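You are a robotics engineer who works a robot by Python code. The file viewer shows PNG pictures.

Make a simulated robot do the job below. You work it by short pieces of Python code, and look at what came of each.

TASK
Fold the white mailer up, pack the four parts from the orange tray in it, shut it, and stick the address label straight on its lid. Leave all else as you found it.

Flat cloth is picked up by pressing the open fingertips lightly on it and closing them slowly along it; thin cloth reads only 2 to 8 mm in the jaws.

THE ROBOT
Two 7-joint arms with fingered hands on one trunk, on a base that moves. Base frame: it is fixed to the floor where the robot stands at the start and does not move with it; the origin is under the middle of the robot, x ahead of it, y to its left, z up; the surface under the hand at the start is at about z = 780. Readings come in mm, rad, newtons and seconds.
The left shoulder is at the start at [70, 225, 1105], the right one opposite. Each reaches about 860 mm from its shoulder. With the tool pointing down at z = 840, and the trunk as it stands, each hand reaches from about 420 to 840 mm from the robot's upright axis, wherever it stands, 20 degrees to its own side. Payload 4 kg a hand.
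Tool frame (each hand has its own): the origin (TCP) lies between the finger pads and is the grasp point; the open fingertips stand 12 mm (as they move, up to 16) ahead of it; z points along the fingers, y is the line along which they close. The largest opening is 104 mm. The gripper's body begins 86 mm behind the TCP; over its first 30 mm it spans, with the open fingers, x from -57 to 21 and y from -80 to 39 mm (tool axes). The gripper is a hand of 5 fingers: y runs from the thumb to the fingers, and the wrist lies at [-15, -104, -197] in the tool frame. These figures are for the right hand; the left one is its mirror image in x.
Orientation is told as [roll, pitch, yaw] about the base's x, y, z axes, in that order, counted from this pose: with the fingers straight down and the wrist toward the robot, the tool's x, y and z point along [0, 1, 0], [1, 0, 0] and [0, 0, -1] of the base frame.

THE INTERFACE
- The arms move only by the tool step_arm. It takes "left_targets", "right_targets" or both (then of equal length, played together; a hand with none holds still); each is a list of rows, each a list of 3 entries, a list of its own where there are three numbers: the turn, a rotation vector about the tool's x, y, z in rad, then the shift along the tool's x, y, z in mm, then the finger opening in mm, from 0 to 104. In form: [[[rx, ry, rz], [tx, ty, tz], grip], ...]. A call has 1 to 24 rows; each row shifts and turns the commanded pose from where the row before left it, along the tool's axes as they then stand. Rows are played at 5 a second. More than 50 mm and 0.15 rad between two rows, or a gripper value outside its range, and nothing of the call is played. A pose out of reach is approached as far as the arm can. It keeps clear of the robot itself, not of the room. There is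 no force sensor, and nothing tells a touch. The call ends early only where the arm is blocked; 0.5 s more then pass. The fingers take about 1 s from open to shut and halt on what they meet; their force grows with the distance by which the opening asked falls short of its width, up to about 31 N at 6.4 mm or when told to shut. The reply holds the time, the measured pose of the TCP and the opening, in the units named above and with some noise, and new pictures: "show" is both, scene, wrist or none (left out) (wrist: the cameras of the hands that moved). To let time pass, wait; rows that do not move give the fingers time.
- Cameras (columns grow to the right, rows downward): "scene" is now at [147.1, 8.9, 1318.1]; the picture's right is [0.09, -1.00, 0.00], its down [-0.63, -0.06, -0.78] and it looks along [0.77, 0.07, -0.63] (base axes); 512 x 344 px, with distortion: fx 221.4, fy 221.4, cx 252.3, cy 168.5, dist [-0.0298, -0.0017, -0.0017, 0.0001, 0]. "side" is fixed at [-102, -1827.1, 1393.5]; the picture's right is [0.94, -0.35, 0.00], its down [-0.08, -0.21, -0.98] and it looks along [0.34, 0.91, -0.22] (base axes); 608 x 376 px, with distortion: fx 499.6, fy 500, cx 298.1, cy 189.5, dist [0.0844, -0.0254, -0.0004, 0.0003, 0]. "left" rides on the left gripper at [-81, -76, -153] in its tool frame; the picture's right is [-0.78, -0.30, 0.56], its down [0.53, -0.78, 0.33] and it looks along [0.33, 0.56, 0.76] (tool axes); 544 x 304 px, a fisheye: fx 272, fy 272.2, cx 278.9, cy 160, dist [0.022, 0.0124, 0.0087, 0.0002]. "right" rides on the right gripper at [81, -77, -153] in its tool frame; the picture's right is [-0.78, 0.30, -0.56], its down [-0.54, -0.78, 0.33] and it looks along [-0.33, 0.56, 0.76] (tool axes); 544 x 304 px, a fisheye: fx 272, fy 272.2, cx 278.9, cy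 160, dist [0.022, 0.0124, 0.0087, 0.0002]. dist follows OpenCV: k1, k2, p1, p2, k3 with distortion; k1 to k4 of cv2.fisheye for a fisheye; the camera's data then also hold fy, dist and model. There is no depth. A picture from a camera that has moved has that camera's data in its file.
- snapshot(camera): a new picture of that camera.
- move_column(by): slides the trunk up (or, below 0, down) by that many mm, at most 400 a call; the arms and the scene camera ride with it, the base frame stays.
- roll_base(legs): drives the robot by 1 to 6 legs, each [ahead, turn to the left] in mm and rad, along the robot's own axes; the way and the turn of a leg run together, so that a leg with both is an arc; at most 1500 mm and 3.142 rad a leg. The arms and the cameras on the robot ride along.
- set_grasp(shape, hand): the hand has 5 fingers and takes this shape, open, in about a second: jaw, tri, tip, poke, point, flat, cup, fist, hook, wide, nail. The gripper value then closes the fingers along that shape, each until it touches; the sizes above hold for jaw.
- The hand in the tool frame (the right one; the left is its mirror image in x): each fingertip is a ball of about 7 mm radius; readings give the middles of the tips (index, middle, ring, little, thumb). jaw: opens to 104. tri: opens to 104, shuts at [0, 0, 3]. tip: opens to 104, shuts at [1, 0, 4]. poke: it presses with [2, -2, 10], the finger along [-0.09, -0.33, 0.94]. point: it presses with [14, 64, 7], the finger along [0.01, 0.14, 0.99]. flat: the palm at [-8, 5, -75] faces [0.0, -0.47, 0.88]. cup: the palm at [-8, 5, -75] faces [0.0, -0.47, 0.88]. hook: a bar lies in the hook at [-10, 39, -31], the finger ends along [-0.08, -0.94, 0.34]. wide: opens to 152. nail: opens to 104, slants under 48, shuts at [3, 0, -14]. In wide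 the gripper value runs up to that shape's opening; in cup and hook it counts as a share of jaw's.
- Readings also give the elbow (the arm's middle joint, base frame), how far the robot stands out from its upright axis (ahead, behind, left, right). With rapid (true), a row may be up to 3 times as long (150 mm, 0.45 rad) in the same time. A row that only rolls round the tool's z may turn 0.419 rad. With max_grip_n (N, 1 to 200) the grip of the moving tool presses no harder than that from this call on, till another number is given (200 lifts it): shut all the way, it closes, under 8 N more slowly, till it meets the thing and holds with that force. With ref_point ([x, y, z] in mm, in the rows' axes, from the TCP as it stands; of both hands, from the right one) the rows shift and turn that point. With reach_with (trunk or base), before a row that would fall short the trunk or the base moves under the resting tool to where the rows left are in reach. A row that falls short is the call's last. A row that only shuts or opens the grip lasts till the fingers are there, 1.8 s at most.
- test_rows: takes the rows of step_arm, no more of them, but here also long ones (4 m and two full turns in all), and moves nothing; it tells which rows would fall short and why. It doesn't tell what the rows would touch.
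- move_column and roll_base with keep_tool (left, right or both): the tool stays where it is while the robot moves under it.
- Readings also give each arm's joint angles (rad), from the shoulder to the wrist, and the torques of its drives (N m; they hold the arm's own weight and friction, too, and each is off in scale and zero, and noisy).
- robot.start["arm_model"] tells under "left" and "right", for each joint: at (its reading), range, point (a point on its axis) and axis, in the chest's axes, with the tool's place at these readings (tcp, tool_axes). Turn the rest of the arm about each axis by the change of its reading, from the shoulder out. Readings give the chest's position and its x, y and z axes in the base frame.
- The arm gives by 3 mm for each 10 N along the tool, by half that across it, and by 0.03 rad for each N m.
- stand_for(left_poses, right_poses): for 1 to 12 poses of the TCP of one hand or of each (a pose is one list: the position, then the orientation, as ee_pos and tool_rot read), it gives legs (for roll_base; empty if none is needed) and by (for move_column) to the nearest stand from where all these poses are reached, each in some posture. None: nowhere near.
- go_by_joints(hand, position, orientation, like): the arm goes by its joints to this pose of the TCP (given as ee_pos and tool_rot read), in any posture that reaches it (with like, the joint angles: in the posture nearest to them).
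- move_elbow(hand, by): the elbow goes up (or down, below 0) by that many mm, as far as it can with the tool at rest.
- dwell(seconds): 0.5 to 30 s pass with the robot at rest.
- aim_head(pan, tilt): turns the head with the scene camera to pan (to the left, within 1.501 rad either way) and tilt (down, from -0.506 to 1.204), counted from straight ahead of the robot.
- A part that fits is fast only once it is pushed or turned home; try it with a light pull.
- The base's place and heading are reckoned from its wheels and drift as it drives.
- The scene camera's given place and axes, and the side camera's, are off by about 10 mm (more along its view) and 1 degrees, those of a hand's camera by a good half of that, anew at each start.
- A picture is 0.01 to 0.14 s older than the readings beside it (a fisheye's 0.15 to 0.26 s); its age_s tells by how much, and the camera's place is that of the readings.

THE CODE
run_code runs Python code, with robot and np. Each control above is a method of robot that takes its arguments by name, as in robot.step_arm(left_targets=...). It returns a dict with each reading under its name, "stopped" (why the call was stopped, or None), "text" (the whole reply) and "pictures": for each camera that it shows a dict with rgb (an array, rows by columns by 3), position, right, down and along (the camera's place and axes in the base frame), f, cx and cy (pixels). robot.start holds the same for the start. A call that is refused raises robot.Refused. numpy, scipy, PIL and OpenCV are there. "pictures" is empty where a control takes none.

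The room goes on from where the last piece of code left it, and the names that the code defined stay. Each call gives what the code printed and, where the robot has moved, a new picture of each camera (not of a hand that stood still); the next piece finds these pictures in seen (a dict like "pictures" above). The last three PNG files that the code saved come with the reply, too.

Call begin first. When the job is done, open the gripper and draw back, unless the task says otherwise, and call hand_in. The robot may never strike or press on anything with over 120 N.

Request:
begin()

```text
The code runs in /workdir/runs/start0.
clock: 0.0
left_ee_pos: [551.0, 281.4, 1073.9]
left_tool_rot: [-0.001, -0.001, -0.001]
left_grip_width: 103.7
left_shape: jaw
left_fingertips: [[-6.1, 57.9, 3.5], [11.5, 58.6, 3.9], [28.3, 59.8, -0.5], [42.9, 57.1, -19.2], [0.4, -59.2, 2.1]]
left_joint angles: [1.264, 0.815, -0.572, 1.852, 1.026, -1.89, 0.628]
left_joint torques: [15.24, 2.3, 5.52, 0.87, -0.4, 0.52, 0.06]
left_elbow: [298.9, 455.7, 1050.3]
right_ee_pos: [601.1, -183.0, 1068.6]
right_tool_rot: [0.001, 0.0, 0.001]
right_grip_width: 103.5
right_shape: jaw
right_fingertips: [[6.0, 57.7, 3.0], [-10.4, 59.4, 3.9], [-27.9, 58.5, 0.7], [-43.1, 57.5, -19.5], [0.0, -59.2, 2.0]]
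right_joint angles: [1.497, 0.639, -0.949, 1.679, -2.119, 1.747, -2.332]
right_joint torques: [17.02, 0.26, 6.51, 1.44, -0.54, -0.45, 0.04]
right_elbow: [344.6, -409.9, 1094.4]
trunk travel left (down, up): [-600.0, 340.0]
robot x, y, heading: [4.2, 0.5, -0.002]
stands out: [678.0, 270.0, 539.0, 489.0]
chest position: [0.6, -0.8, 1105.7]
chest axes: [[1.0, 0.0, -0.0002], [0.0, 1.0, 0.0], [0.0002, 0.0, 1.0]]
head pan, tilt: [0.093, 0.682]
at 0 s; pictures: scene, right, left, side
```

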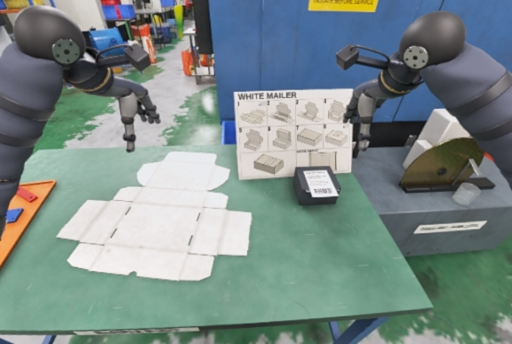

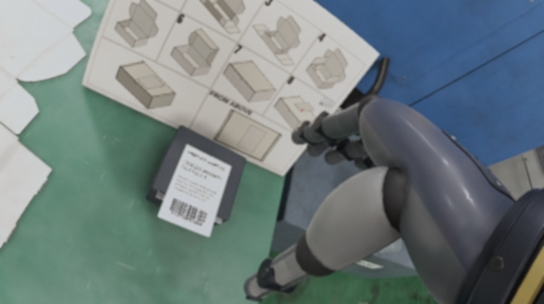

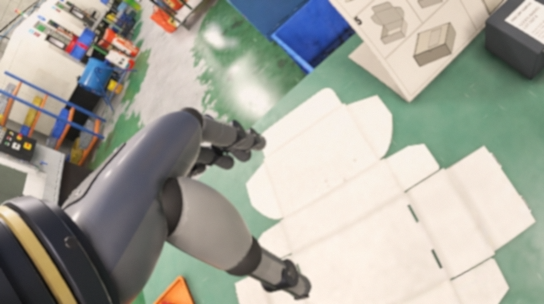

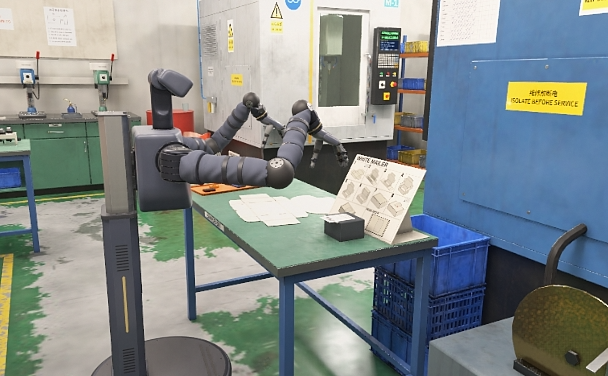

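```python
import cv2, numpy as np, json
from PIL import Image
print(robot.start.keys())
for k,v in robot.start['pictures'].items():
    print(k, {a:(b.shape if hasattr(b,'shape') and a=='rgb' else b) for a,b in v.items()})
print(robot.start['arm_model'])
def up(img, name, s=3, box=None):
    if box: img = img[box[1]:box[3], box[0]:box[2]]
    im = cv2.resize(np.ascontiguousarray(img), None, fx=s, fy=s, interpolation=cv2.INTER_CUBIC)
    Image.fromarray(im).save(name)
P=robot.start['pictures']
up(P['scene']['rgb'],'a.png',3)
up(P['right']['rgb'],'b.png',3)
```

```text
dict_keys(['stopped', 'text', 'clock', 'left_ee_pos', 'left_tool_rot', 'left_grip_width', 'left_shape', 'left_fingertips', 'left_joint angles', 'left_joint torques', 'left_elbow', 'right_ee_pos', 'right_tool_rot', 'right_grip_width', 'right_shape', 'right_fingertips', 'right_joint angles', 'right_joint torques', 'right_elbow', 'trunk travel left (down, up)', 'robot x, y, heading', 'stands out', 'chest position', 'chest axes', 'head pan, tilt', 'pictures', 'arm_model'])
scene {'position': array([ 147.1,    8.9, 1318.1]), 'right': array([ 0.0916, -0.9958,  0.    ]), 'down': array([-0.628 , -0.0578, -0.7761]), 'along': array([ 0.7728,  0.0711, -0.6307]), 'f': 221.4, 'cx': 252.3, 'cy': 168.5, 'fy': 221.4, 'dist': array([-0.0298, -0.0017, -0.0017,  0.0001,  0.    ]), 'model': 'radial', 'age_s': 0.02, 'rgb': (344, 512, 3)}
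right {'position': array([ 525.1, -101.8, 1223.7]), 'right': array([ 0.2973, -0.7759,  0.5564]), 'down': array([-0.7766, -0.5356, -0.3317]), 'along': array([ 0.5554, -0.3335, -0.7618]), 'f': 272.0, 'cx': 278.9, 'cy': 160.0, 'fy': 272.2, 'dist': array([0.022 , 0.0124, 0.0087, 0.0002]), 'model': 'fisheye', 'age_s': 0.171, 'rgb': (304, 544, 3)}
left {'position': array([ 472.4,  199.3, 1227.1]), 'right': array([-0.2957, -0.7762, -0.5569]), 'down': array([-0.777 ,  0.5345, -0.3324]), 'along': array([ 0.5557,  0.3345, -0.7611]), 'f': 272.0, 'cx': 278.9, 'cy': 160.0, 'fy': 272.2, 'dist': array([0.022 , 0.0124, 0.0087, 0.0002]), 'model': 'fisheye', 'age_s': 0.172, 'rgb': (304, 544, 3)}
side {'position': array([ -102. , -1827.1,  1393.5]), 'right': array([ 0.938 , -0.3467,  0.    ]), 'down': array([-0.0766, -0.2073, -0.9753]), 'along': array([ 0.3381,  0.9148, -0.221 ]), 'f': 499.6, 'cx': 298.1, 'cy': 189.5, 'fy': 500.0, 'dist': array([ 0.0844, -0.0254, -0.0004,  0.0003,  0.    ]), 'model': 'radial', 'age_s': 0.038, 'rgb': (376, 608, 3)}
{'left': {'at': [1.26309, 0.81542, -0.57247, 1.85179, 1.02695, -1.88984, 0.62902], 'range': [[-1.15192, 2.96706], [-0.40143, 2.56563], [-2.56563, 2.56563], [0.03491, 2.51327], [-2.86234, 2.86234], [-2.00713, 2.00713], [-3.00197, 3.00197]], 'point': [[69.8, 155.0, 0.1], [69.8, 225.0, 0.1], [134.5, 297.0, -20.4], [298.0, 457.8, -54.7], [356.2, 414.3, 15.7], [445.6, 296.5, 166.0], [478.7, 296.5, 122.0]], 'axis': [[0.0, -1.0, 0.0], [0.3027, 0.0, 0.9531], [-0.6534, -0.728, 0.2075], [0.4193, -0.5762, -0.7015], [-0.4244, 0.5587, -0.7126], [-0.4698, -0.8086, -0.3542], [-0.6019, 0.0, 0.7986]], 'slides': [False, False, False, False, False, False, False], 'tcp': [550.1, 281.5, -31.3], 'tool_axes': [[0.0, 1.0, 0.0], [1.0, 0.0, 0.0001], [0.0001, 0.0, -1.0]]},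 'right': {'at': [1.49714, 0.63897, -0.94928, 1.67988, -2.11831, 1.7469, -2.33089], 'range': [[-1.15192, 2.96706], [-0.40143, 2.56563], [-2.56563, 2.56563], [0.03491, 2.51327], [-2.86234, 2.86234], [-2.00713, 2.00713], [-3.00197, 3.00197]], 'point': [[69.8, -155.0, 0.1], [69.8, -225.0, 0.1], [149.0, -284.1, -5.8], [344.5, -408.8, -8.5], [404.8, -348.5, 45.9], [496.7, -198.0, 161.5], [529.8, -198.0, 117.6]], 'axis': [[0.0, -1.0, 0.0], [-0.0734, 0.0, -0.9973], [0.8005, -0.5964, -0.059], [-0.2866, -0.4674, 0.8363], [0.4361, 0.7136, 0.5483], [-0.5792, 0.6889, -0.4359], [0.6017, 0.0005, -0.7987]], 'slides': [False, False, False, False, False, False, False], 'tcp': [601.1, -182.9, -35.8], 'tool_axes': [[-0.0005, 1.0, 0.0003], [1.0, 0.0005, -0.0001], [-0.0001, 0.0003, -1.0]]}}
at 0 s; pictures: a.png, b.png
```

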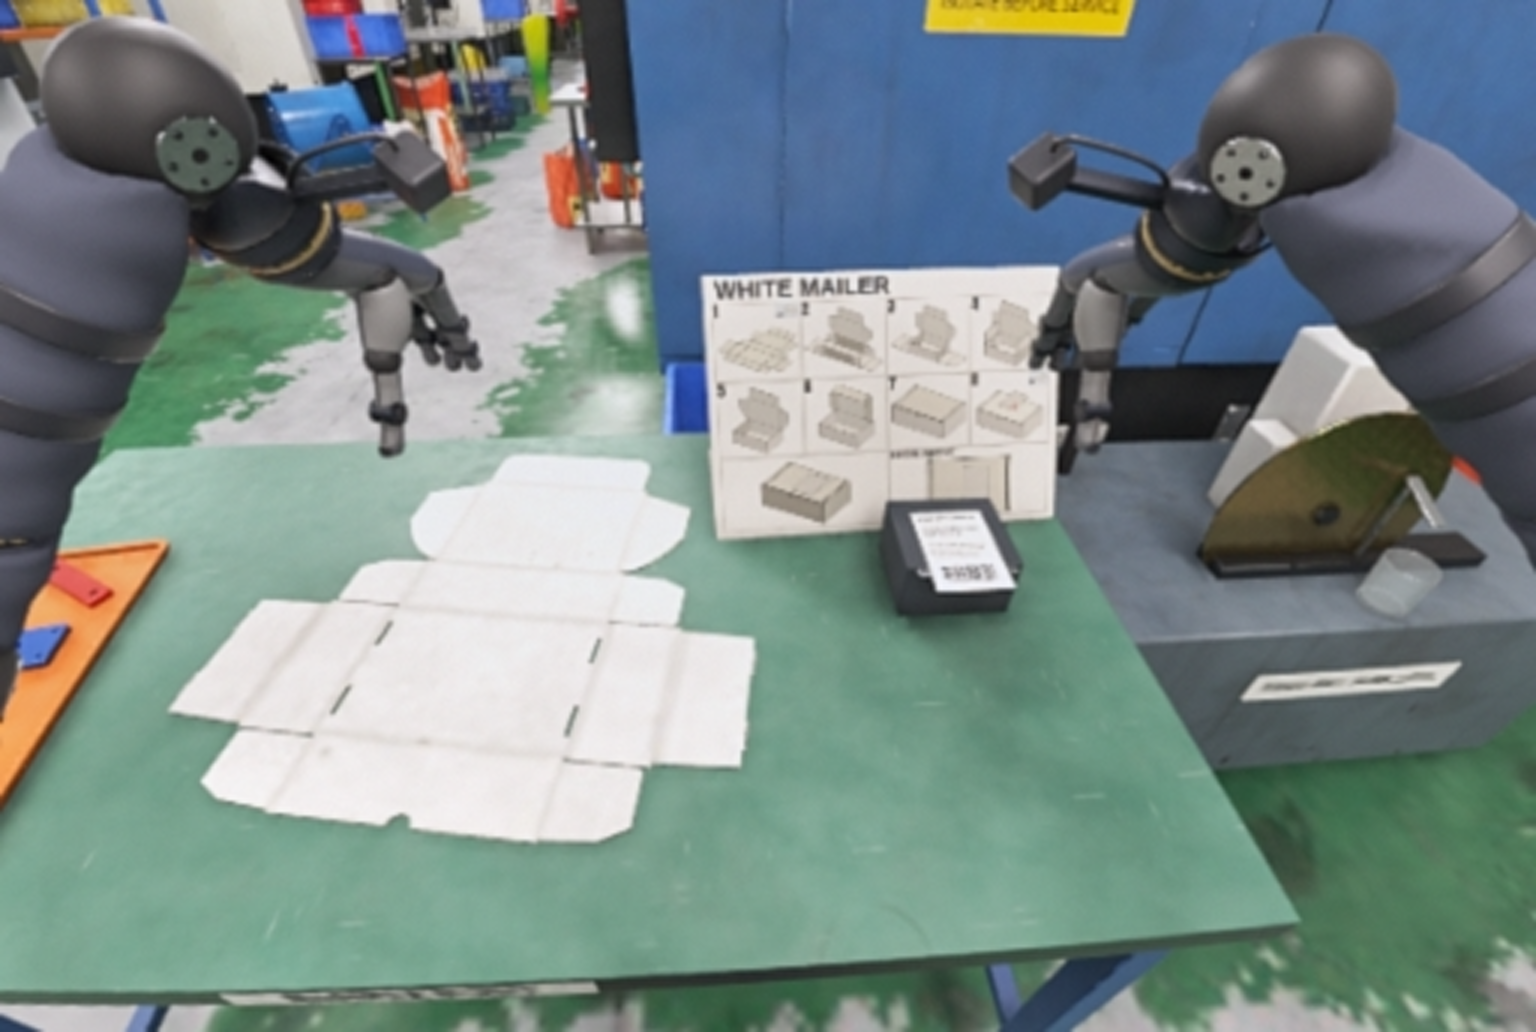

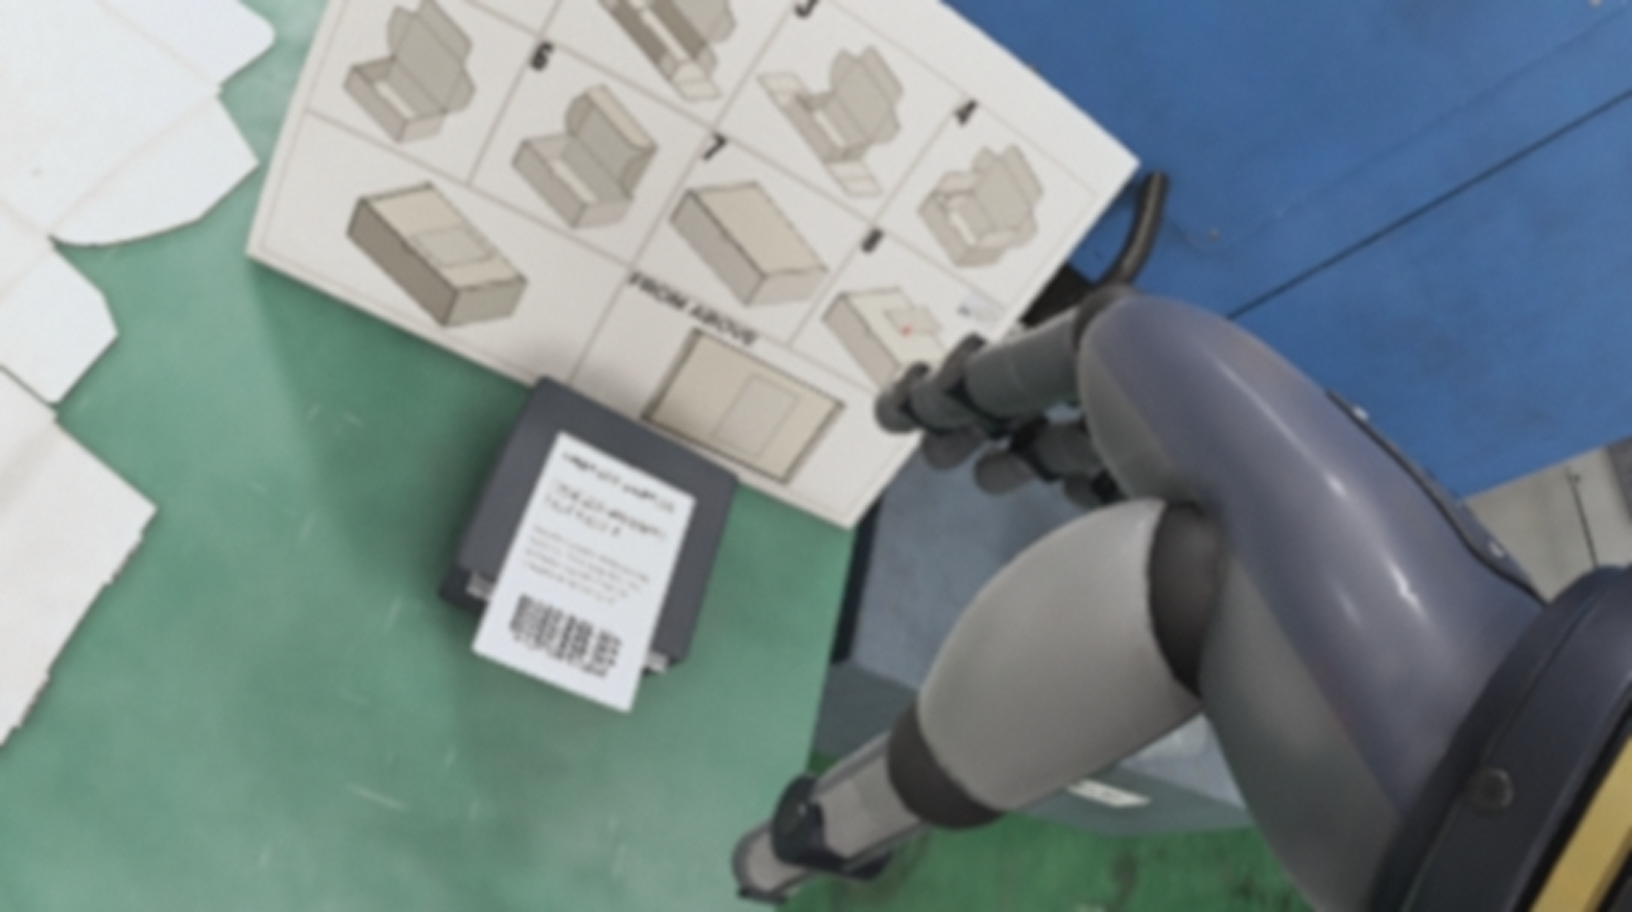

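```python
lib = r'''
import cv2, numpy as np
from PIL import Image
from scipy.spatial.transform import Rotation as Rot, Slerp
np.set_printoptions(precision=3, suppress=True, linewidth=160)
R0=np.array([[0,1,0],[1,0,0],[0,0,-1.]]).T
def rpy2R(r): return Rot.from_euler('xyz',r).as_matrix()@R0
def R2rpy(R): return Rot.from_matrix(R@R0.T).as_euler('xyz')
def Rx(a): return Rot.from_euler('x',a,degrees=True).as_matrix()
def Ry(a): return Rot.from_euler('y',a,degrees=True).as_matrix()
def Rz(a): return Rot.from_euler('z',a,degrees=True).as_matrix()
def A(*a): return np.array(a,float)
def unit(v):
    v=np.array(v,float); return v/np.linalg.norm(v)
def up(img, name, s=3, box=None):
    if isinstance(img,dict): img=img['rgb']
    if box: img = img[box[1]:box[3], box[0]:box[2]]
    im = cv2.resize(np.ascontiguousarray(img), None, fx=s, fy=s, interpolation=cv2.INTER_CUBIC)
    Image.fromarray(im).save(name); return im
def camR(c): return np.array([c['right'],c['down'],c['along']]).T
def proj(c,P):
    P=np.atleast_2d(np.array(P,float))
    Q=(P-c['position'])@camR(c)
    d=c['dist']
    if c['model']=='fisheye':
        r=np.hypot(Q[:,0],Q[:,1]); th=np.arctan2(r,Q[:,2])
        td=th*(1+d[0]*th**2+d[1]*th**4+d[2]*th**6+d[3]*th**8)
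        x=Q[:,0]/np.maximum(r,1e-9)*td; y=Q[:,1]/np.maximum(r,1e-9)*td
    else:
        z=np.maximum(Q[:,2],1e-3)
        a=Q[:,0]/z; b=Q[:,1]/z; r2=np.minimum(a*a+b*b,4)
        k=1+d[0]*r2+d[1]*r2**2+d[4]*r2**3
        x=a*k+2*d[2]*a*b+d[3]*(r2+2*a*a); y=b*k+d[2]*(r2+2*b*b)+2*d[3]*a*b
    return np.stack([c['f']*x+c['cx'],c['fy']*y+c['cy']],1)
def ray(c,uv):
    uv=np.atleast_2d(np.array(uv,float))
    x=(uv[:,0]-c['cx'])/c['f']; y=(uv[:,1]-c['cy'])/c['fy']; d=c['dist']
    if c['model']=='fisheye':
        td=np.hypot(x,y); th=td.copy()
        for i in range(30): th=td/(1+d[0]*th**2+d[1]*th**4+d[2]*th**6+d[3]*th**8)
        v=np.stack([x/np.maximum(td,1e-9)*np.sin(th),y/np.maximum(td,1e-9)*np.sin(th),np.cos(th)],1)
    else:
        a=x.copy(); b=y.copy()
        for i in range(30):
            r2=a*a+b*b; k=1+d[0]*r2+d[1]*r2**2+d[4]*r2**3
            a,b=(x-2*d[2]*a*b-d[3]*(r2+2*a*a))/k,(y-d[2]*(r2+2*b*b)-2*d[3]*a*b)/k
        v=np.stack([a,b,np.ones_like(a)],1); v/=np.linalg.norm(v,axis=1)[:,None]
    return v@camR(c).T
def onz(c,uv,z):
    v=ray(c,uv); t=(z-c['position'][2])/v[:,2]
    return c['position']+v*t[:,None]
def tri(obs):
    M=np.zeros((3,3)); b=np.zeros(3)
    for c,uv in obs:
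        v=ray(c,uv)[0]; Q=np.eye(3)-np.outer(v,v); M+=Q; b+=Q@c['position']
    p=np.linalg.solve(M,b)
    return p,[float(np.linalg.norm(np.cross(p-c['position'],ray(c,uv)[0]))) for c,uv in obs]
def planeview(c,o,ex,ey,w,h,s=2):
    # picture of the plane o+ex*u+ey*v, u in 0..w (right), v in 0..h (down); s px per mm
    u,v=np.meshgrid((np.arange(int(w*s))+.5)/s,(np.arange(int(h*s))+.5)/s)
    P=np.array(o,float)+u.reshape(-1,1)*np.array(ex,float)+v.reshape(-1,1)*np.array(ey,float)
    uv=proj(c,P).astype(np.float32)
    return cv2.remap(c['rgb'],uv[:,0].reshape(u.shape),uv[:,1].reshape(u.shape),cv2.INTER_CUBIC)
def top(c,z,x0,x1,y0,y1,s=2,name=None,grid=50):
    im=planeview(c,[x1,y1,z],[0,-1,0],[-1,0,0],y1-y0,x1-x0,s).copy()
    if grid:
        for x in range(int(np.ceil(x0/grid))*grid,int(x1)+1,grid):
            for y in range(int(np.ceil(y0/grid))*grid,int(y1)+1,grid):
                cv2.drawMarker(im,(int((y1-y)*s),int((x1-x)*s)),(255,0,0),cv2.MARKER_CROSS,7,1)
            cv2.putText(im,str(x),(2,int((x1-x)*s)+4),0,.45,(255,255,0),1)
        for y in range(int(np.ceil(y0/grid))*grid,int(y1)+1,grid):
            cv2.putText(im,str(y),(int((y1-y)*s)-12,12),0,.45,(255,255,0),1)
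    if name: Image.fromarray(im).save(name)
    return im
'''
open('lib.py','w').write(lib); exec(lib)
last=robot.start
CMD={h:[np.array(last[h+'_ee_pos'],float),rpy2R(last[h+'_tool_rot']),104.] for h in ('left','right')}
def meas(h): return np.array(last[h+'_ee_pos'],float), rpy2R(last[h+'_tool_rot'])
def sync(h):
    p,R=meas(h); CMD[h][0]=p; CMD[h][1]=R
def mkrows(h,wps,step=30,astep=0.12,start=None):
    p,R,g=start or CMD[h]; rows=[]
    for w in wps:
        p1=np.array(w[0],float) if w[0] is not None else p
        R1=w[1] if len(w)>1 and w[1] is not None else R
        g1=w[2] if len(w)>2 and w[2] is not None else g
        rv=Rot.from_matrix(R.T@R1).as_rotvec()
        n=w[3] if len(w)>3 else max(1,int(np.ceil(max(np.linalg.norm(p1-p)/step,np.linalg.norm(rv)/astep))))
        pa,Ra,ga=p,R,g
        for i in range(1,n+1):
            pn=pa+(p1-pa)*i/n; Rn=Ra@Rot.from_rotvec(rv*i/n).as_matrix(); gn=ga+(g1-ga)*i/n
            rows.append(([list(map(float,rv/n)),list(map(float,R.T@(pn-p))),float(gn)],(pn,Rn,gn)))
            p,R,g=pn,Rn,gn
    return rows
def test(h,wps,step=200,astep=0.6):
    rows=[r[0] for r in mkrows(h,wps,step,astep)]
    r=robot.test_rows(**{h+'_targets':rows}); return r['text']
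c=robot.start['pictures']
top(c['scene'],780,250,950,-350,750,1.4,'a.png')
print(test('right',[([601,-183,1000],)]))
```

```text
every row is in reach
right fingertips at the last pose, as now bent (base frame): [[659.0, -177.0, 997.0], [660.0, -194.0, 996.0], [660.0, -211.0, 1000.0], [658.0, -226.0, 1019.0], [542.0, -183.0, 998.0]]
at 0 s; pictures: scene, side, a.png
```

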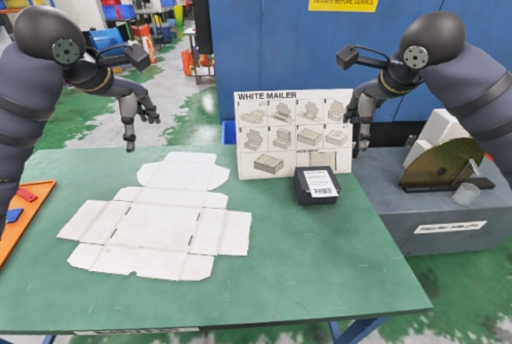

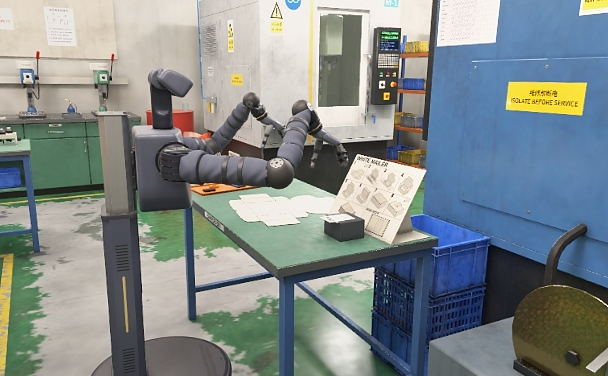

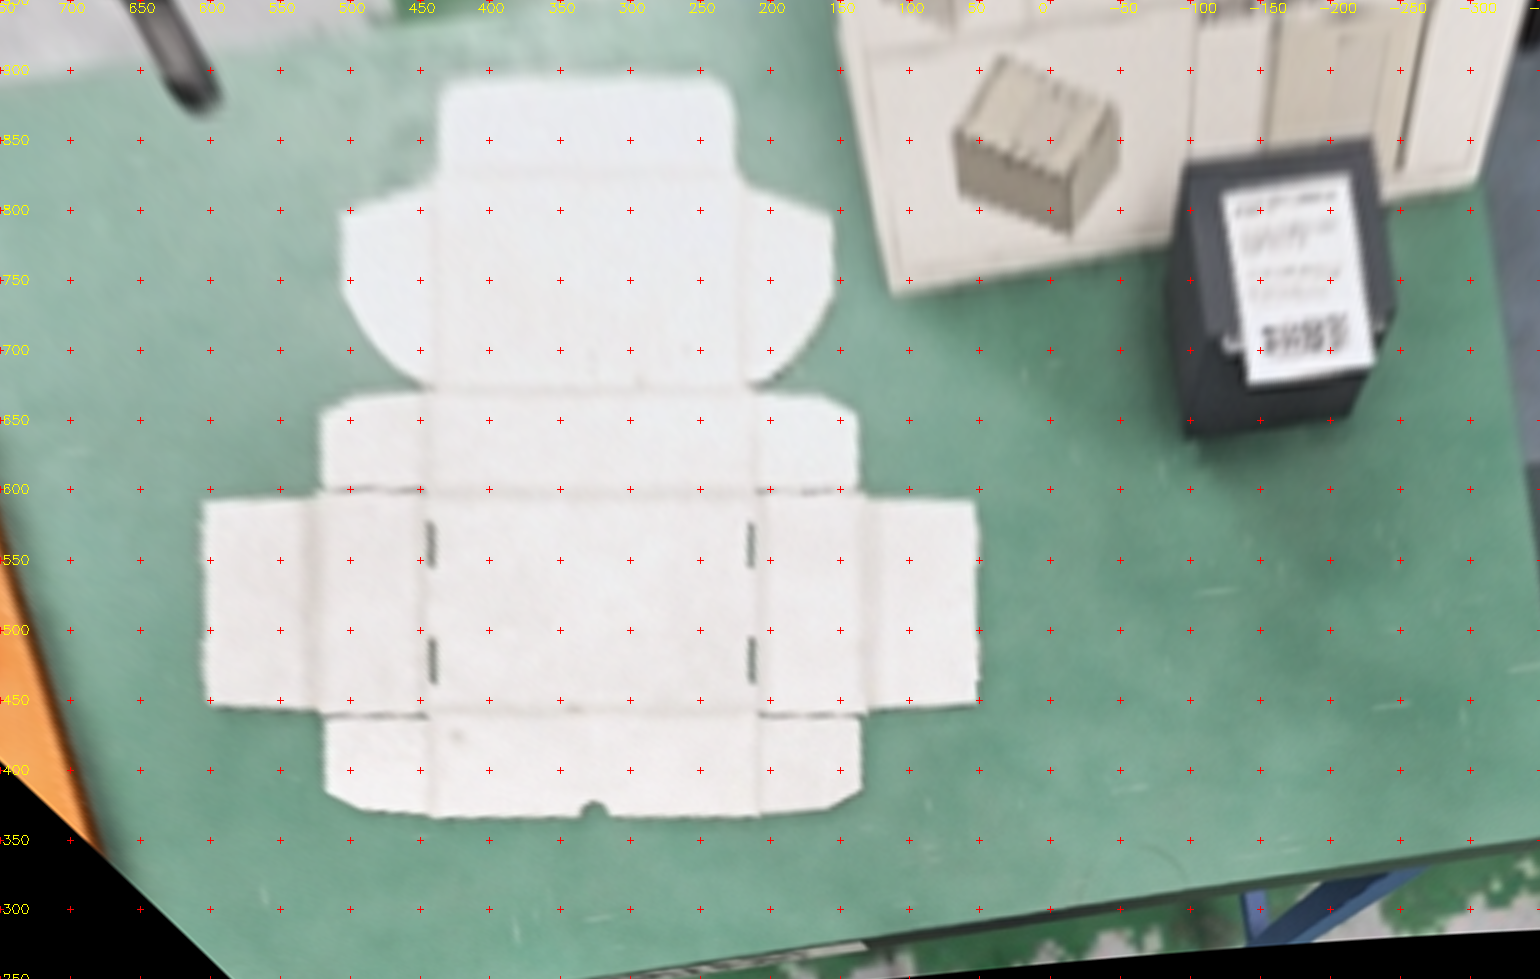

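```python
lib2 = r'''
def rep(h):
    p,R=meas(h); e=Rot.from_matrix(R@CMD[h][1].T).as_rotvec()
    return f"{h[0]}: p{np.round(p,1)} err{np.round(p-CMD[h][0],1)} aerr{np.round(np.degrees(e),1)} g{last[h+'_grip_width']}"
def play(L=None,Rr=None,verbose=True,**kw):
    global last
    L=list(L or []); Rr=list(Rr or []); n=max(len(L),len(Rr))
    for X in (L,Rr):
        if X:
            while len(X)<n: X.append(([[0,0,0],[0,0,0],X[-1][0][2]],X[-1][1]))
    for i in range(0,n,24):
        a={}
        if L: a['left_targets']=[r[0] for r in L[i:i+24]]
        if Rr: a['right_targets']=[r[0] for r in Rr[i:i+24]]
        last=robot.step_arm(**a,**kw)
        for h,X in (('left',L),('right',Rr)):
            if X:
                s=X[min(i+23,n-1)][1]; CMD[h]=[s[0].copy(),s[1].copy(),s[2]]
        if last['stopped']:
            print('STOPPED:',last['stopped']); print(last['text'][:700])
            for h,X in (('left',L),('right',Rr)):
                if X: print(rep(h)); sync(h)
            raise RuntimeError('stopped')
    if verbose:
        print(' | '.join(rep(h) for h,X in (('left',L),('right',Rr)) if X))
    return last
def mv(h,*wps,step=30,astep=0.12,**kw):
    rows=mkrows(h,wps,step,astep)
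    return play(**{('L' if h=='left' else 'Rr'):rows},**kw)
def mv2(wl,wr,step=30,astep=0.12,**kw):
    return play(mkrows('left',wl,step,astep),mkrows('right',wr,step,astep),**kw)
def snap(cam):
    return robot.snapshot(camera=cam)['pictures'][cam]
def call(fn,**kw):
    global last
    last=getattr(robot,fn)(**kw)
    if last['stopped']: print('STOPPED',last['stopped'])
    return last
def tips(h):
    p,R=meas(h); return p+np.array(last[h+'_fingertips'])@R.T
'''
open('lib2.py','w').write(lib2); exec(lib2)
c=robot.start['pictures']
# card corners
print(tri([(c['scene'],[1058/3,267/3]),(c['right'],[1138/3,162/3])]))
print(tri([(c['scene'],[1054/3,518/3]),(c['right'],[849/3,528/3])]))
print(tri([(c['scene'],[718/3,539/3]),(c['right'],[247/3,255/3]),(c['left'],[408,101])]))
print('label',tri([(c['scene'],[936/3,591/3]),(c['right'],[472/3,650/3])]),tri([(c['scene'],[1015/3,587/3]),(c['right'],[630/3,712/3])]))
print('label',tri([(c['scene'],[909/3,513/3]),(c['right'],[561/3,433/3])]),tri([(c['scene'],[980/3,511/3]),(c['right'],[695/3,497/3])]))
Rt=Rz(25)@Ry(-25)@R0
print(Rt@A(-0.33,0.56,0.76), Rt@A(81,-77,-153))
print(test('right',[([680,-150,1010],Rt)]))
```

```text
(array([ 951.839, -275.526, 1052.323]), [5.815052843048448, 5.815065125783508])
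(array([ 824.335, -315.624,  773.689]), [5.082982880496232, 5.083071328835046])
(array([743.773, 109.732, 775.117]), [1.7525734896845475, 1.4172145121910953, 1.5622815334088045])
label (array([ 606.168, -125.859,  848.846]), [2.8255867302105977, 2.8257859581727094]) (array([ 616.366, -203.854,  851.555]), [3.8553362512419014, 3.8554195446907995])
label (array([ 727.378, -110.752,  845.059]), [3.139261106990162, 3.1394383130947334]) (array([ 738.146, -190.166,  845.852]), [2.7398098893660046, 2.739993864225931])
[ 0.891  0.051 -0.452] [-156.082   16.591  106.123]
every row is in reach
right fingertips at the last pose, as now bent (base frame): [[727.0, -122.0, 1032.0], [735.0, -137.0, 1032.0], [741.0, -153.0, 1035.0], [738.0, -171.0, 1052.0], [633.0, -172.0, 984.0]]
at 0 s; pictures: scene, side
```

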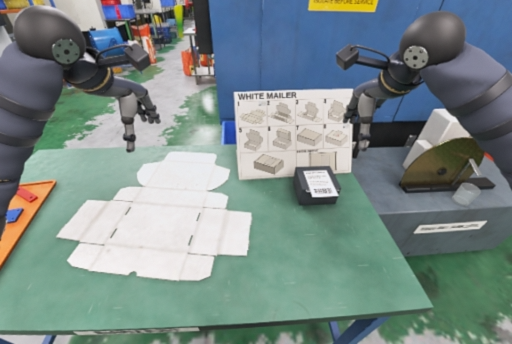

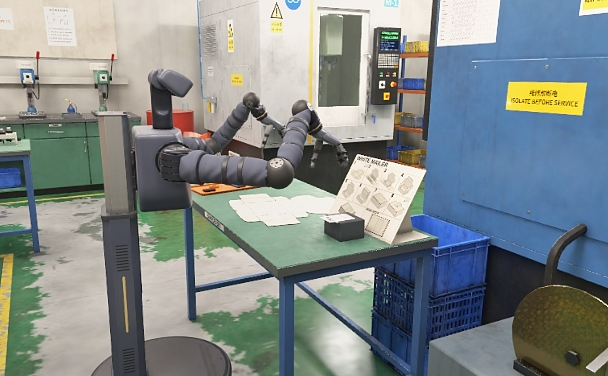

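```python
Rt=Rz(25)@Ry(-25)@R0
mv('right',([700,-190,1030],Rt),([770,-200,985],Rt))
print(last['right_tool_rot'], R2rpy(Rt))
c1=snap('right')
o=A(744,110,775); ex=unit(A(824,-316,775)-o); upv=unit(A(952,-275,1052)-A(824,-316,775))
Image.fromarray(planeview(c1,o+upv*320-ex*10,ex,-upv,460,330,3.4)).save('a.png')
```

```text
r: p[ 769.6 -199.2  984.5] err[-0.4  0.8 -0.5] aerr[-0.1  0.1 -0. ] g103.7
[0.0, -0.434, 0.436] [-0.    -0.436  0.436]
at 2 s; pictures: scene, right, side, a.png
```

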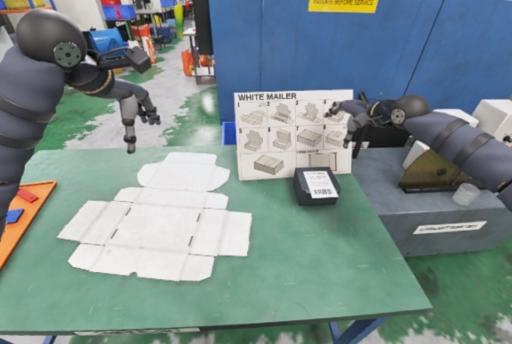

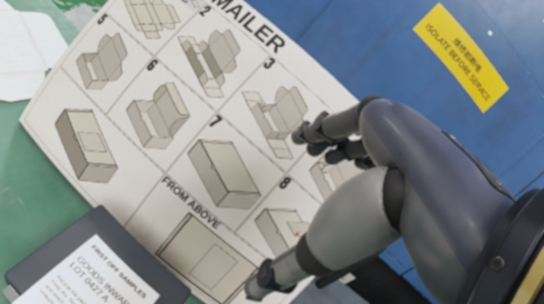

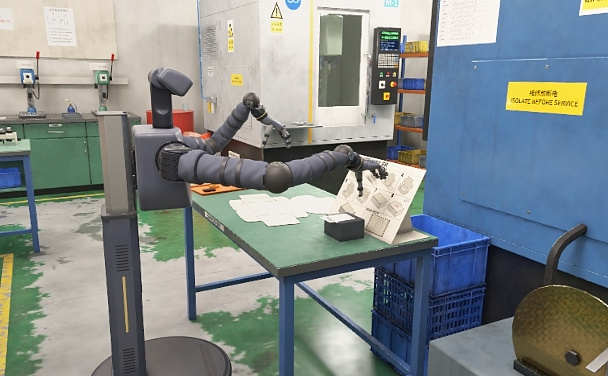

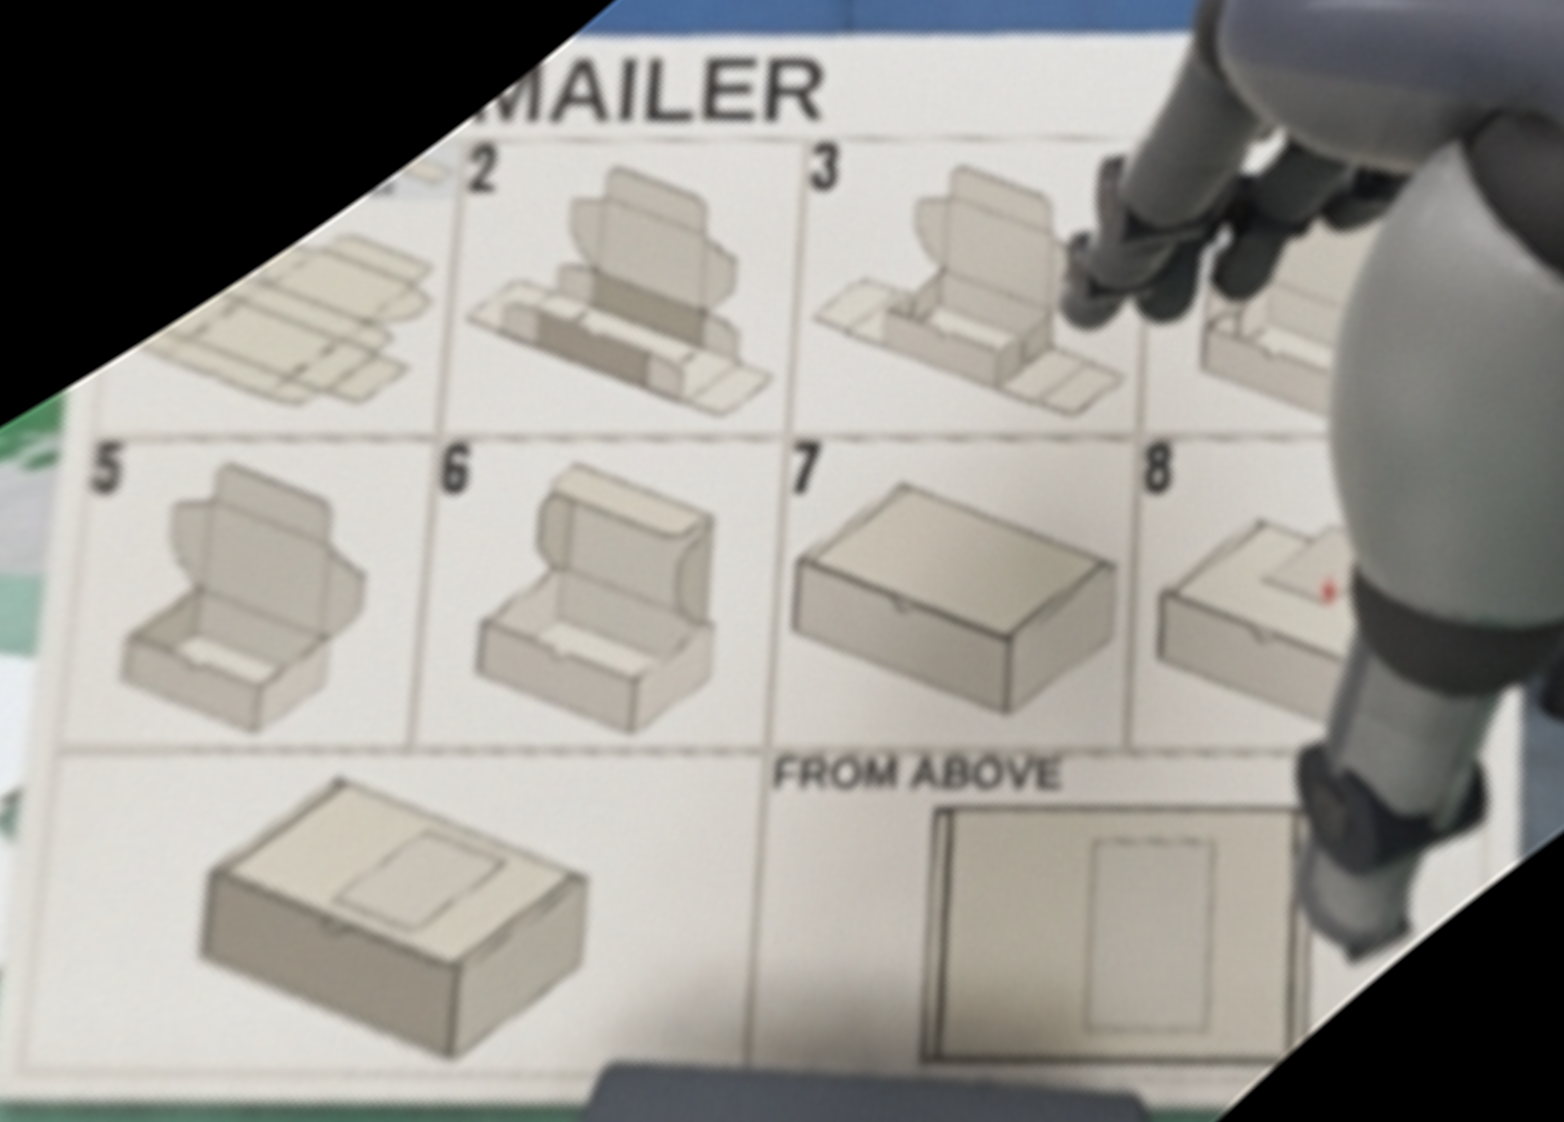

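```python
mv('right',([770,-310,1020],Rt))
c2=snap('right')
Image.fromarray(planeview(c2,o+upv*320+ex*190,ex,-upv,270,330,3.4)).save('a.png')
Rt2=Rz(40)@Ry(-30)@R0
print(test('right',[([720,-150,1050],Rt2),([750,-30,1050],Rt2)]))
mv('right',([720,-150,1050],Rt2),([750,-40,1050],Rt2))
c3=snap('right')
Image.fromarray(planeview(c3,o+upv*320-ex*10,ex,-upv,270,200,5)).save('b.png')
```

```text
r: p[ 767.8 -220.9  990.9] err[ -2.2  89.1 -29.1] aerr[-0.1 -0.5 -1. ] g103.7
every row is in reach
right fingertips at the last pose, as now bent (base frame): [[790.0, 97.0, 1048.0], [802.0, 84.0, 1048.0], [811.0, 70.0, 1051.0], [811.0, 51.0, 1067.0], [715.0, 28.0, 990.0]]
r: p[ 752.    50.3 1020.4] err[  2.   90.3 -29.6] aerr[-0.1 -0.3 -1. ] g103.7
at 6 s; pictures: scene, right, side, a.png, b.png
```

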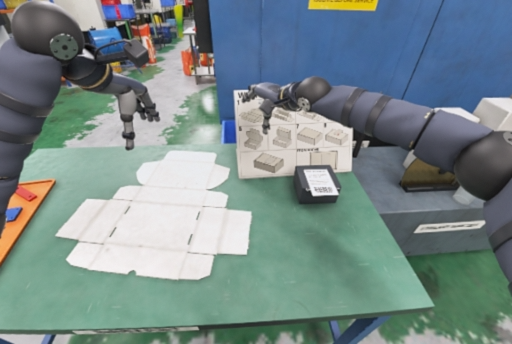

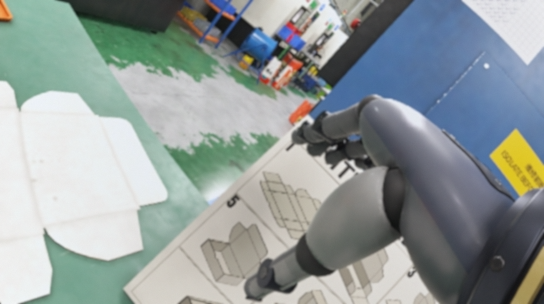

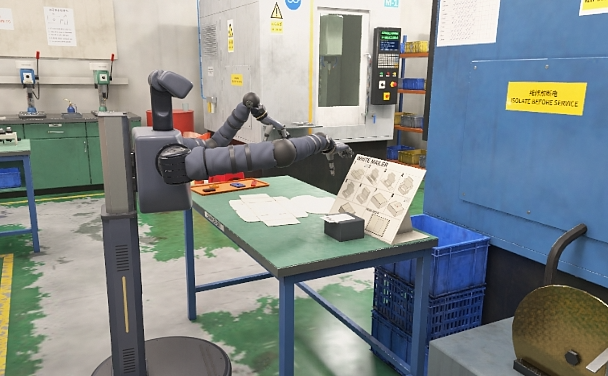

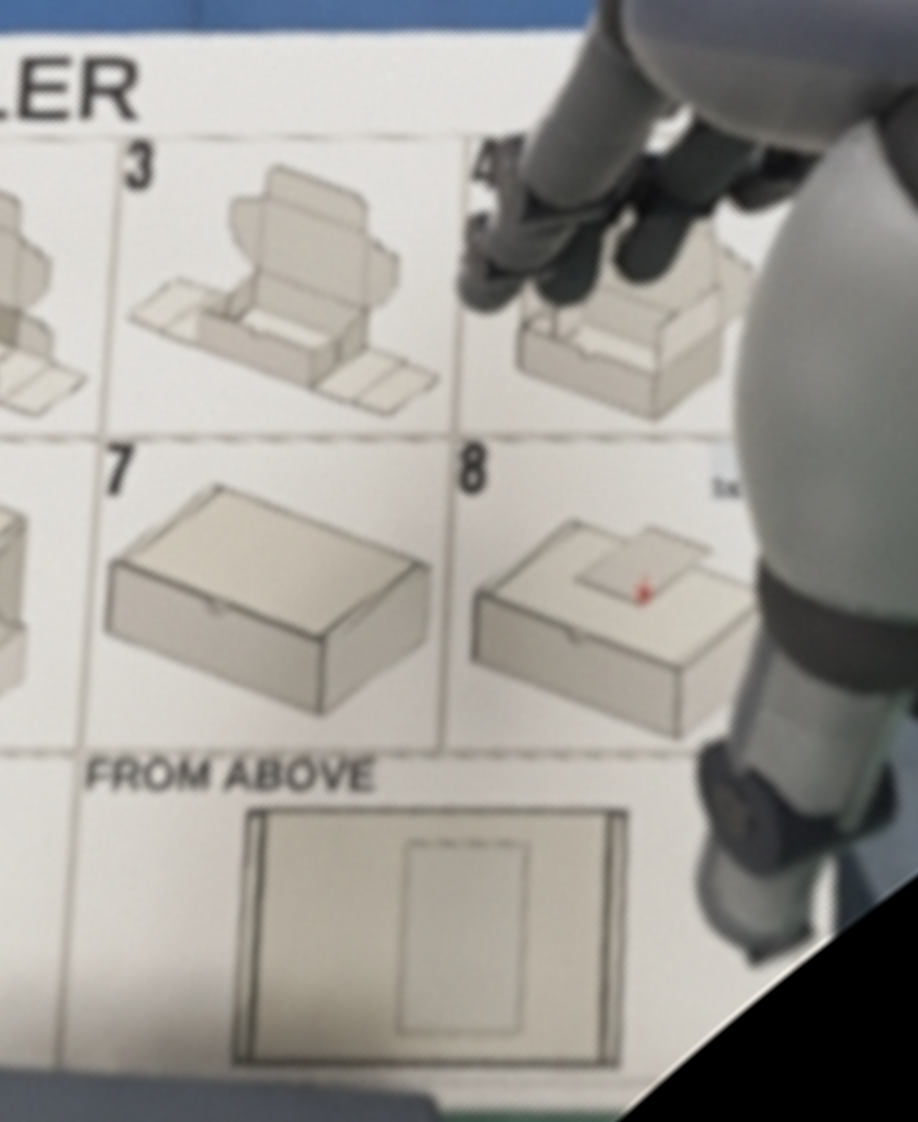

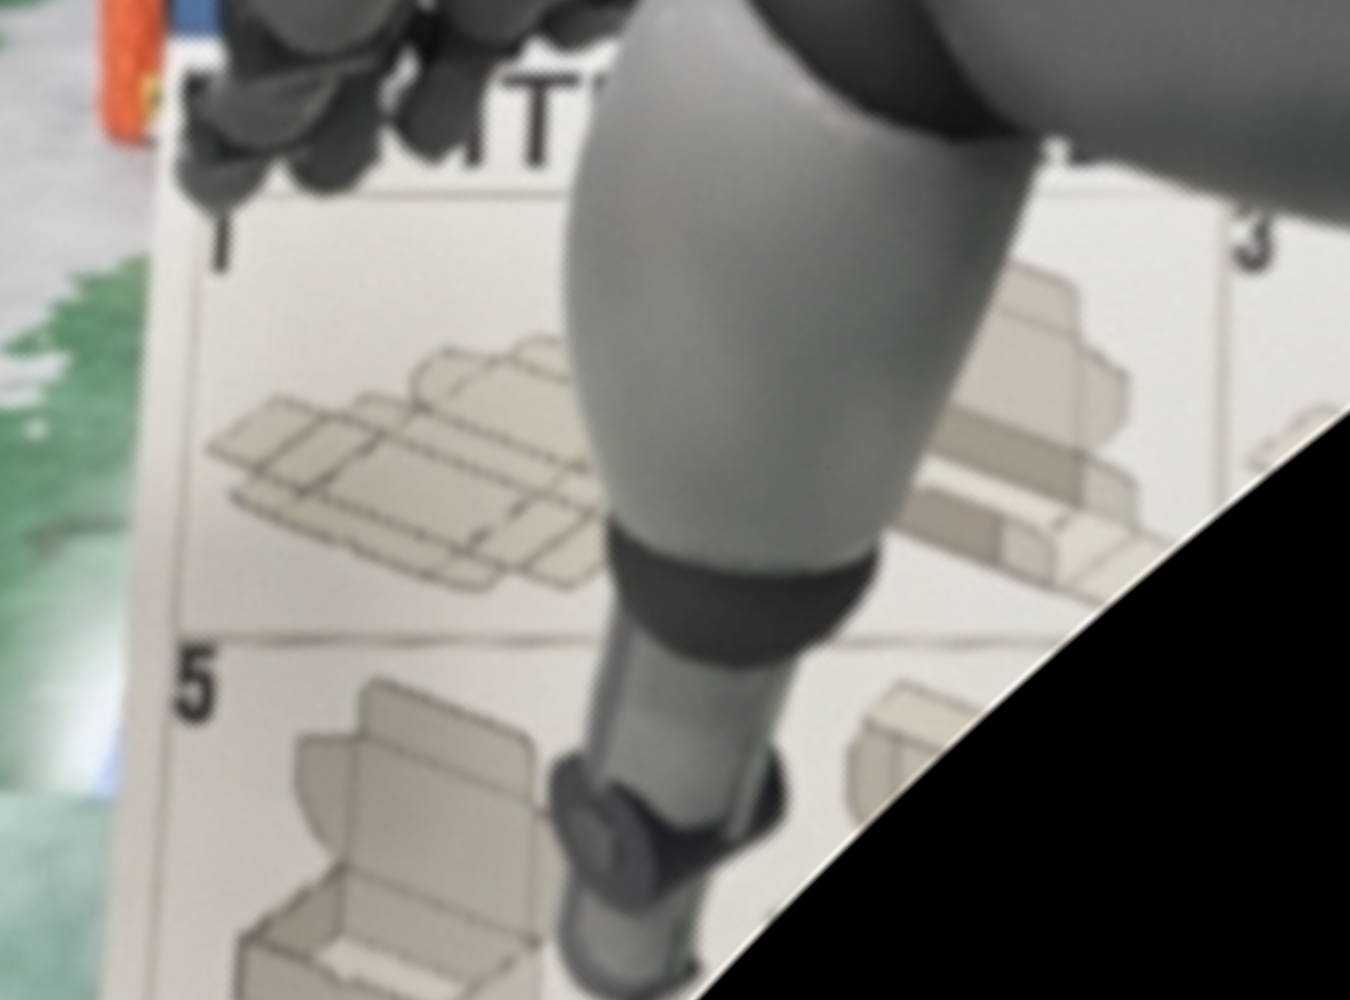

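```python
print(last['text'])
lib3=r'''
def play(L=None,Rr=None,verbose=True,tol=8,check=True,**kw):
    global last
    L=list(L or []); Rr=list(Rr or []); n=max(len(L),len(Rr))
    for X in (L,Rr):
        if X:
            while len(X)<n: X.append(([[0,0,0],[0,0,0],X[-1][0][2]],X[-1][1]))
    for i in range(0,n,24):
        a={}
        if L: a['left_targets']=[r[0] for r in L[i:i+24]]
        if Rr: a['right_targets']=[r[0] for r in Rr[i:i+24]]
        if check:
            t=robot.test_rows(**a)['text']
            if not t.startswith('every row is in reach'):
                print('TEST:',t); raise RuntimeError('out of reach (chunk %d)'%i)
        last=robot.step_arm(**a,**kw)
        bad=False
        for h,X in (('left',L),('right',Rr)):
            if X:
                s=X[min(i+23,n-1)][1]; CMD[h]=[s[0].copy(),s[1].copy(),s[2]]
                if np.linalg.norm(meas(h)[0]-s[0])>tol: bad=True
        head=last['text'].split('clock:')[0].strip()
        if head: print('MSG:',head)
        if last['stopped'] or bad:
            print('STOPPED:',last['stopped'],'bad',bad)
            for h,X in (('left',L),('right',Rr)):
                if X:
                    print(rep(h))
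                    if last['stopped'] or head: sync(h)
            raise RuntimeError('stopped')
    if verbose:
        print(' | '.join(rep(h) for h,X in (('left',L),('right',Rr)) if X))
    return last
'''
open('lib3.py','w').write(lib3); exec(lib3)
sync('right')
mv('right',([680,-60,1060],Rt2),([560,-200,1070],R0))
r=call('aim_head',pan=0.7,tilt=0.85)
cs=r['pictures']['scene']
up(cs,'a.png',3)
```

```text
clock: 6.1
left_ee_pos: [551.1, 281.0, 1074.1]
left_tool_rot: [-0.001, -0.001, -0.001]
left_grip_width: 103.7
left_shape: jaw
left_fingertips: [[-6.1, 57.9, 3.5], [11.5, 58.6, 3.9], [28.3, 59.8, -0.5], [42.9, 57.1, -19.2], [0.4, -59.2, 2.1]]
left_joint angles: [1.279, 0.812, -0.576, 1.843, 1.031, -1.897, 0.627]
left_joint torques: [15.22, 2.52, 5.99, 0.81, -0.31, 0.57, 0.06]
left_elbow: [300.6, 457.3, 1046.6]
right_ee_pos: [752.0, 50.3, 1020.4]
right_tool_rot: [-0.005, -0.527, 0.683]
right_grip_width: 103.7
right_shape: jaw
right_fingertips: [[6.0, 57.7, 3.0], [-10.4, 59.4, 3.9], [-27.9, 58.5, 0.7], [-43.1, 57.5, -19.5], [0.0, -59.2, 2.0]]
right_joint angles: [1.698, 0.272, -1.677, 1.108, -1.778, 0.417, -2.765]
right_joint torques: [20.16, -0.15, 7.11, -0.61, -0.07, -0.99, 0.02]
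right_elbow: [390.4, -294.6, 1137.9]
right joints allow a turn about the tool's z of: [0.0, 0.0]
trunk travel left (down, up): [-595.0, 345.0]
robot x, y, heading: [4.2, 0.5, -0.002]
stands out: [822.0, 270.0, 538.0, 367.0]
chest position: [0.2, 0.0, 1100.1]
chest axes: [[1.0, 0.0, 0.0], [0.0, 1.0, 0.0005], [0.0, -0.0005, 1.0]]
head pan, tilt: [0.093, 0.682]
r: p[ 561.8 -199.6 1070.2] err[1.8 0.4 0.2] aerr[ 0.3  0.1 -0.1] g103.7
at 11 s; pictures: scene, right, side, a.png
```

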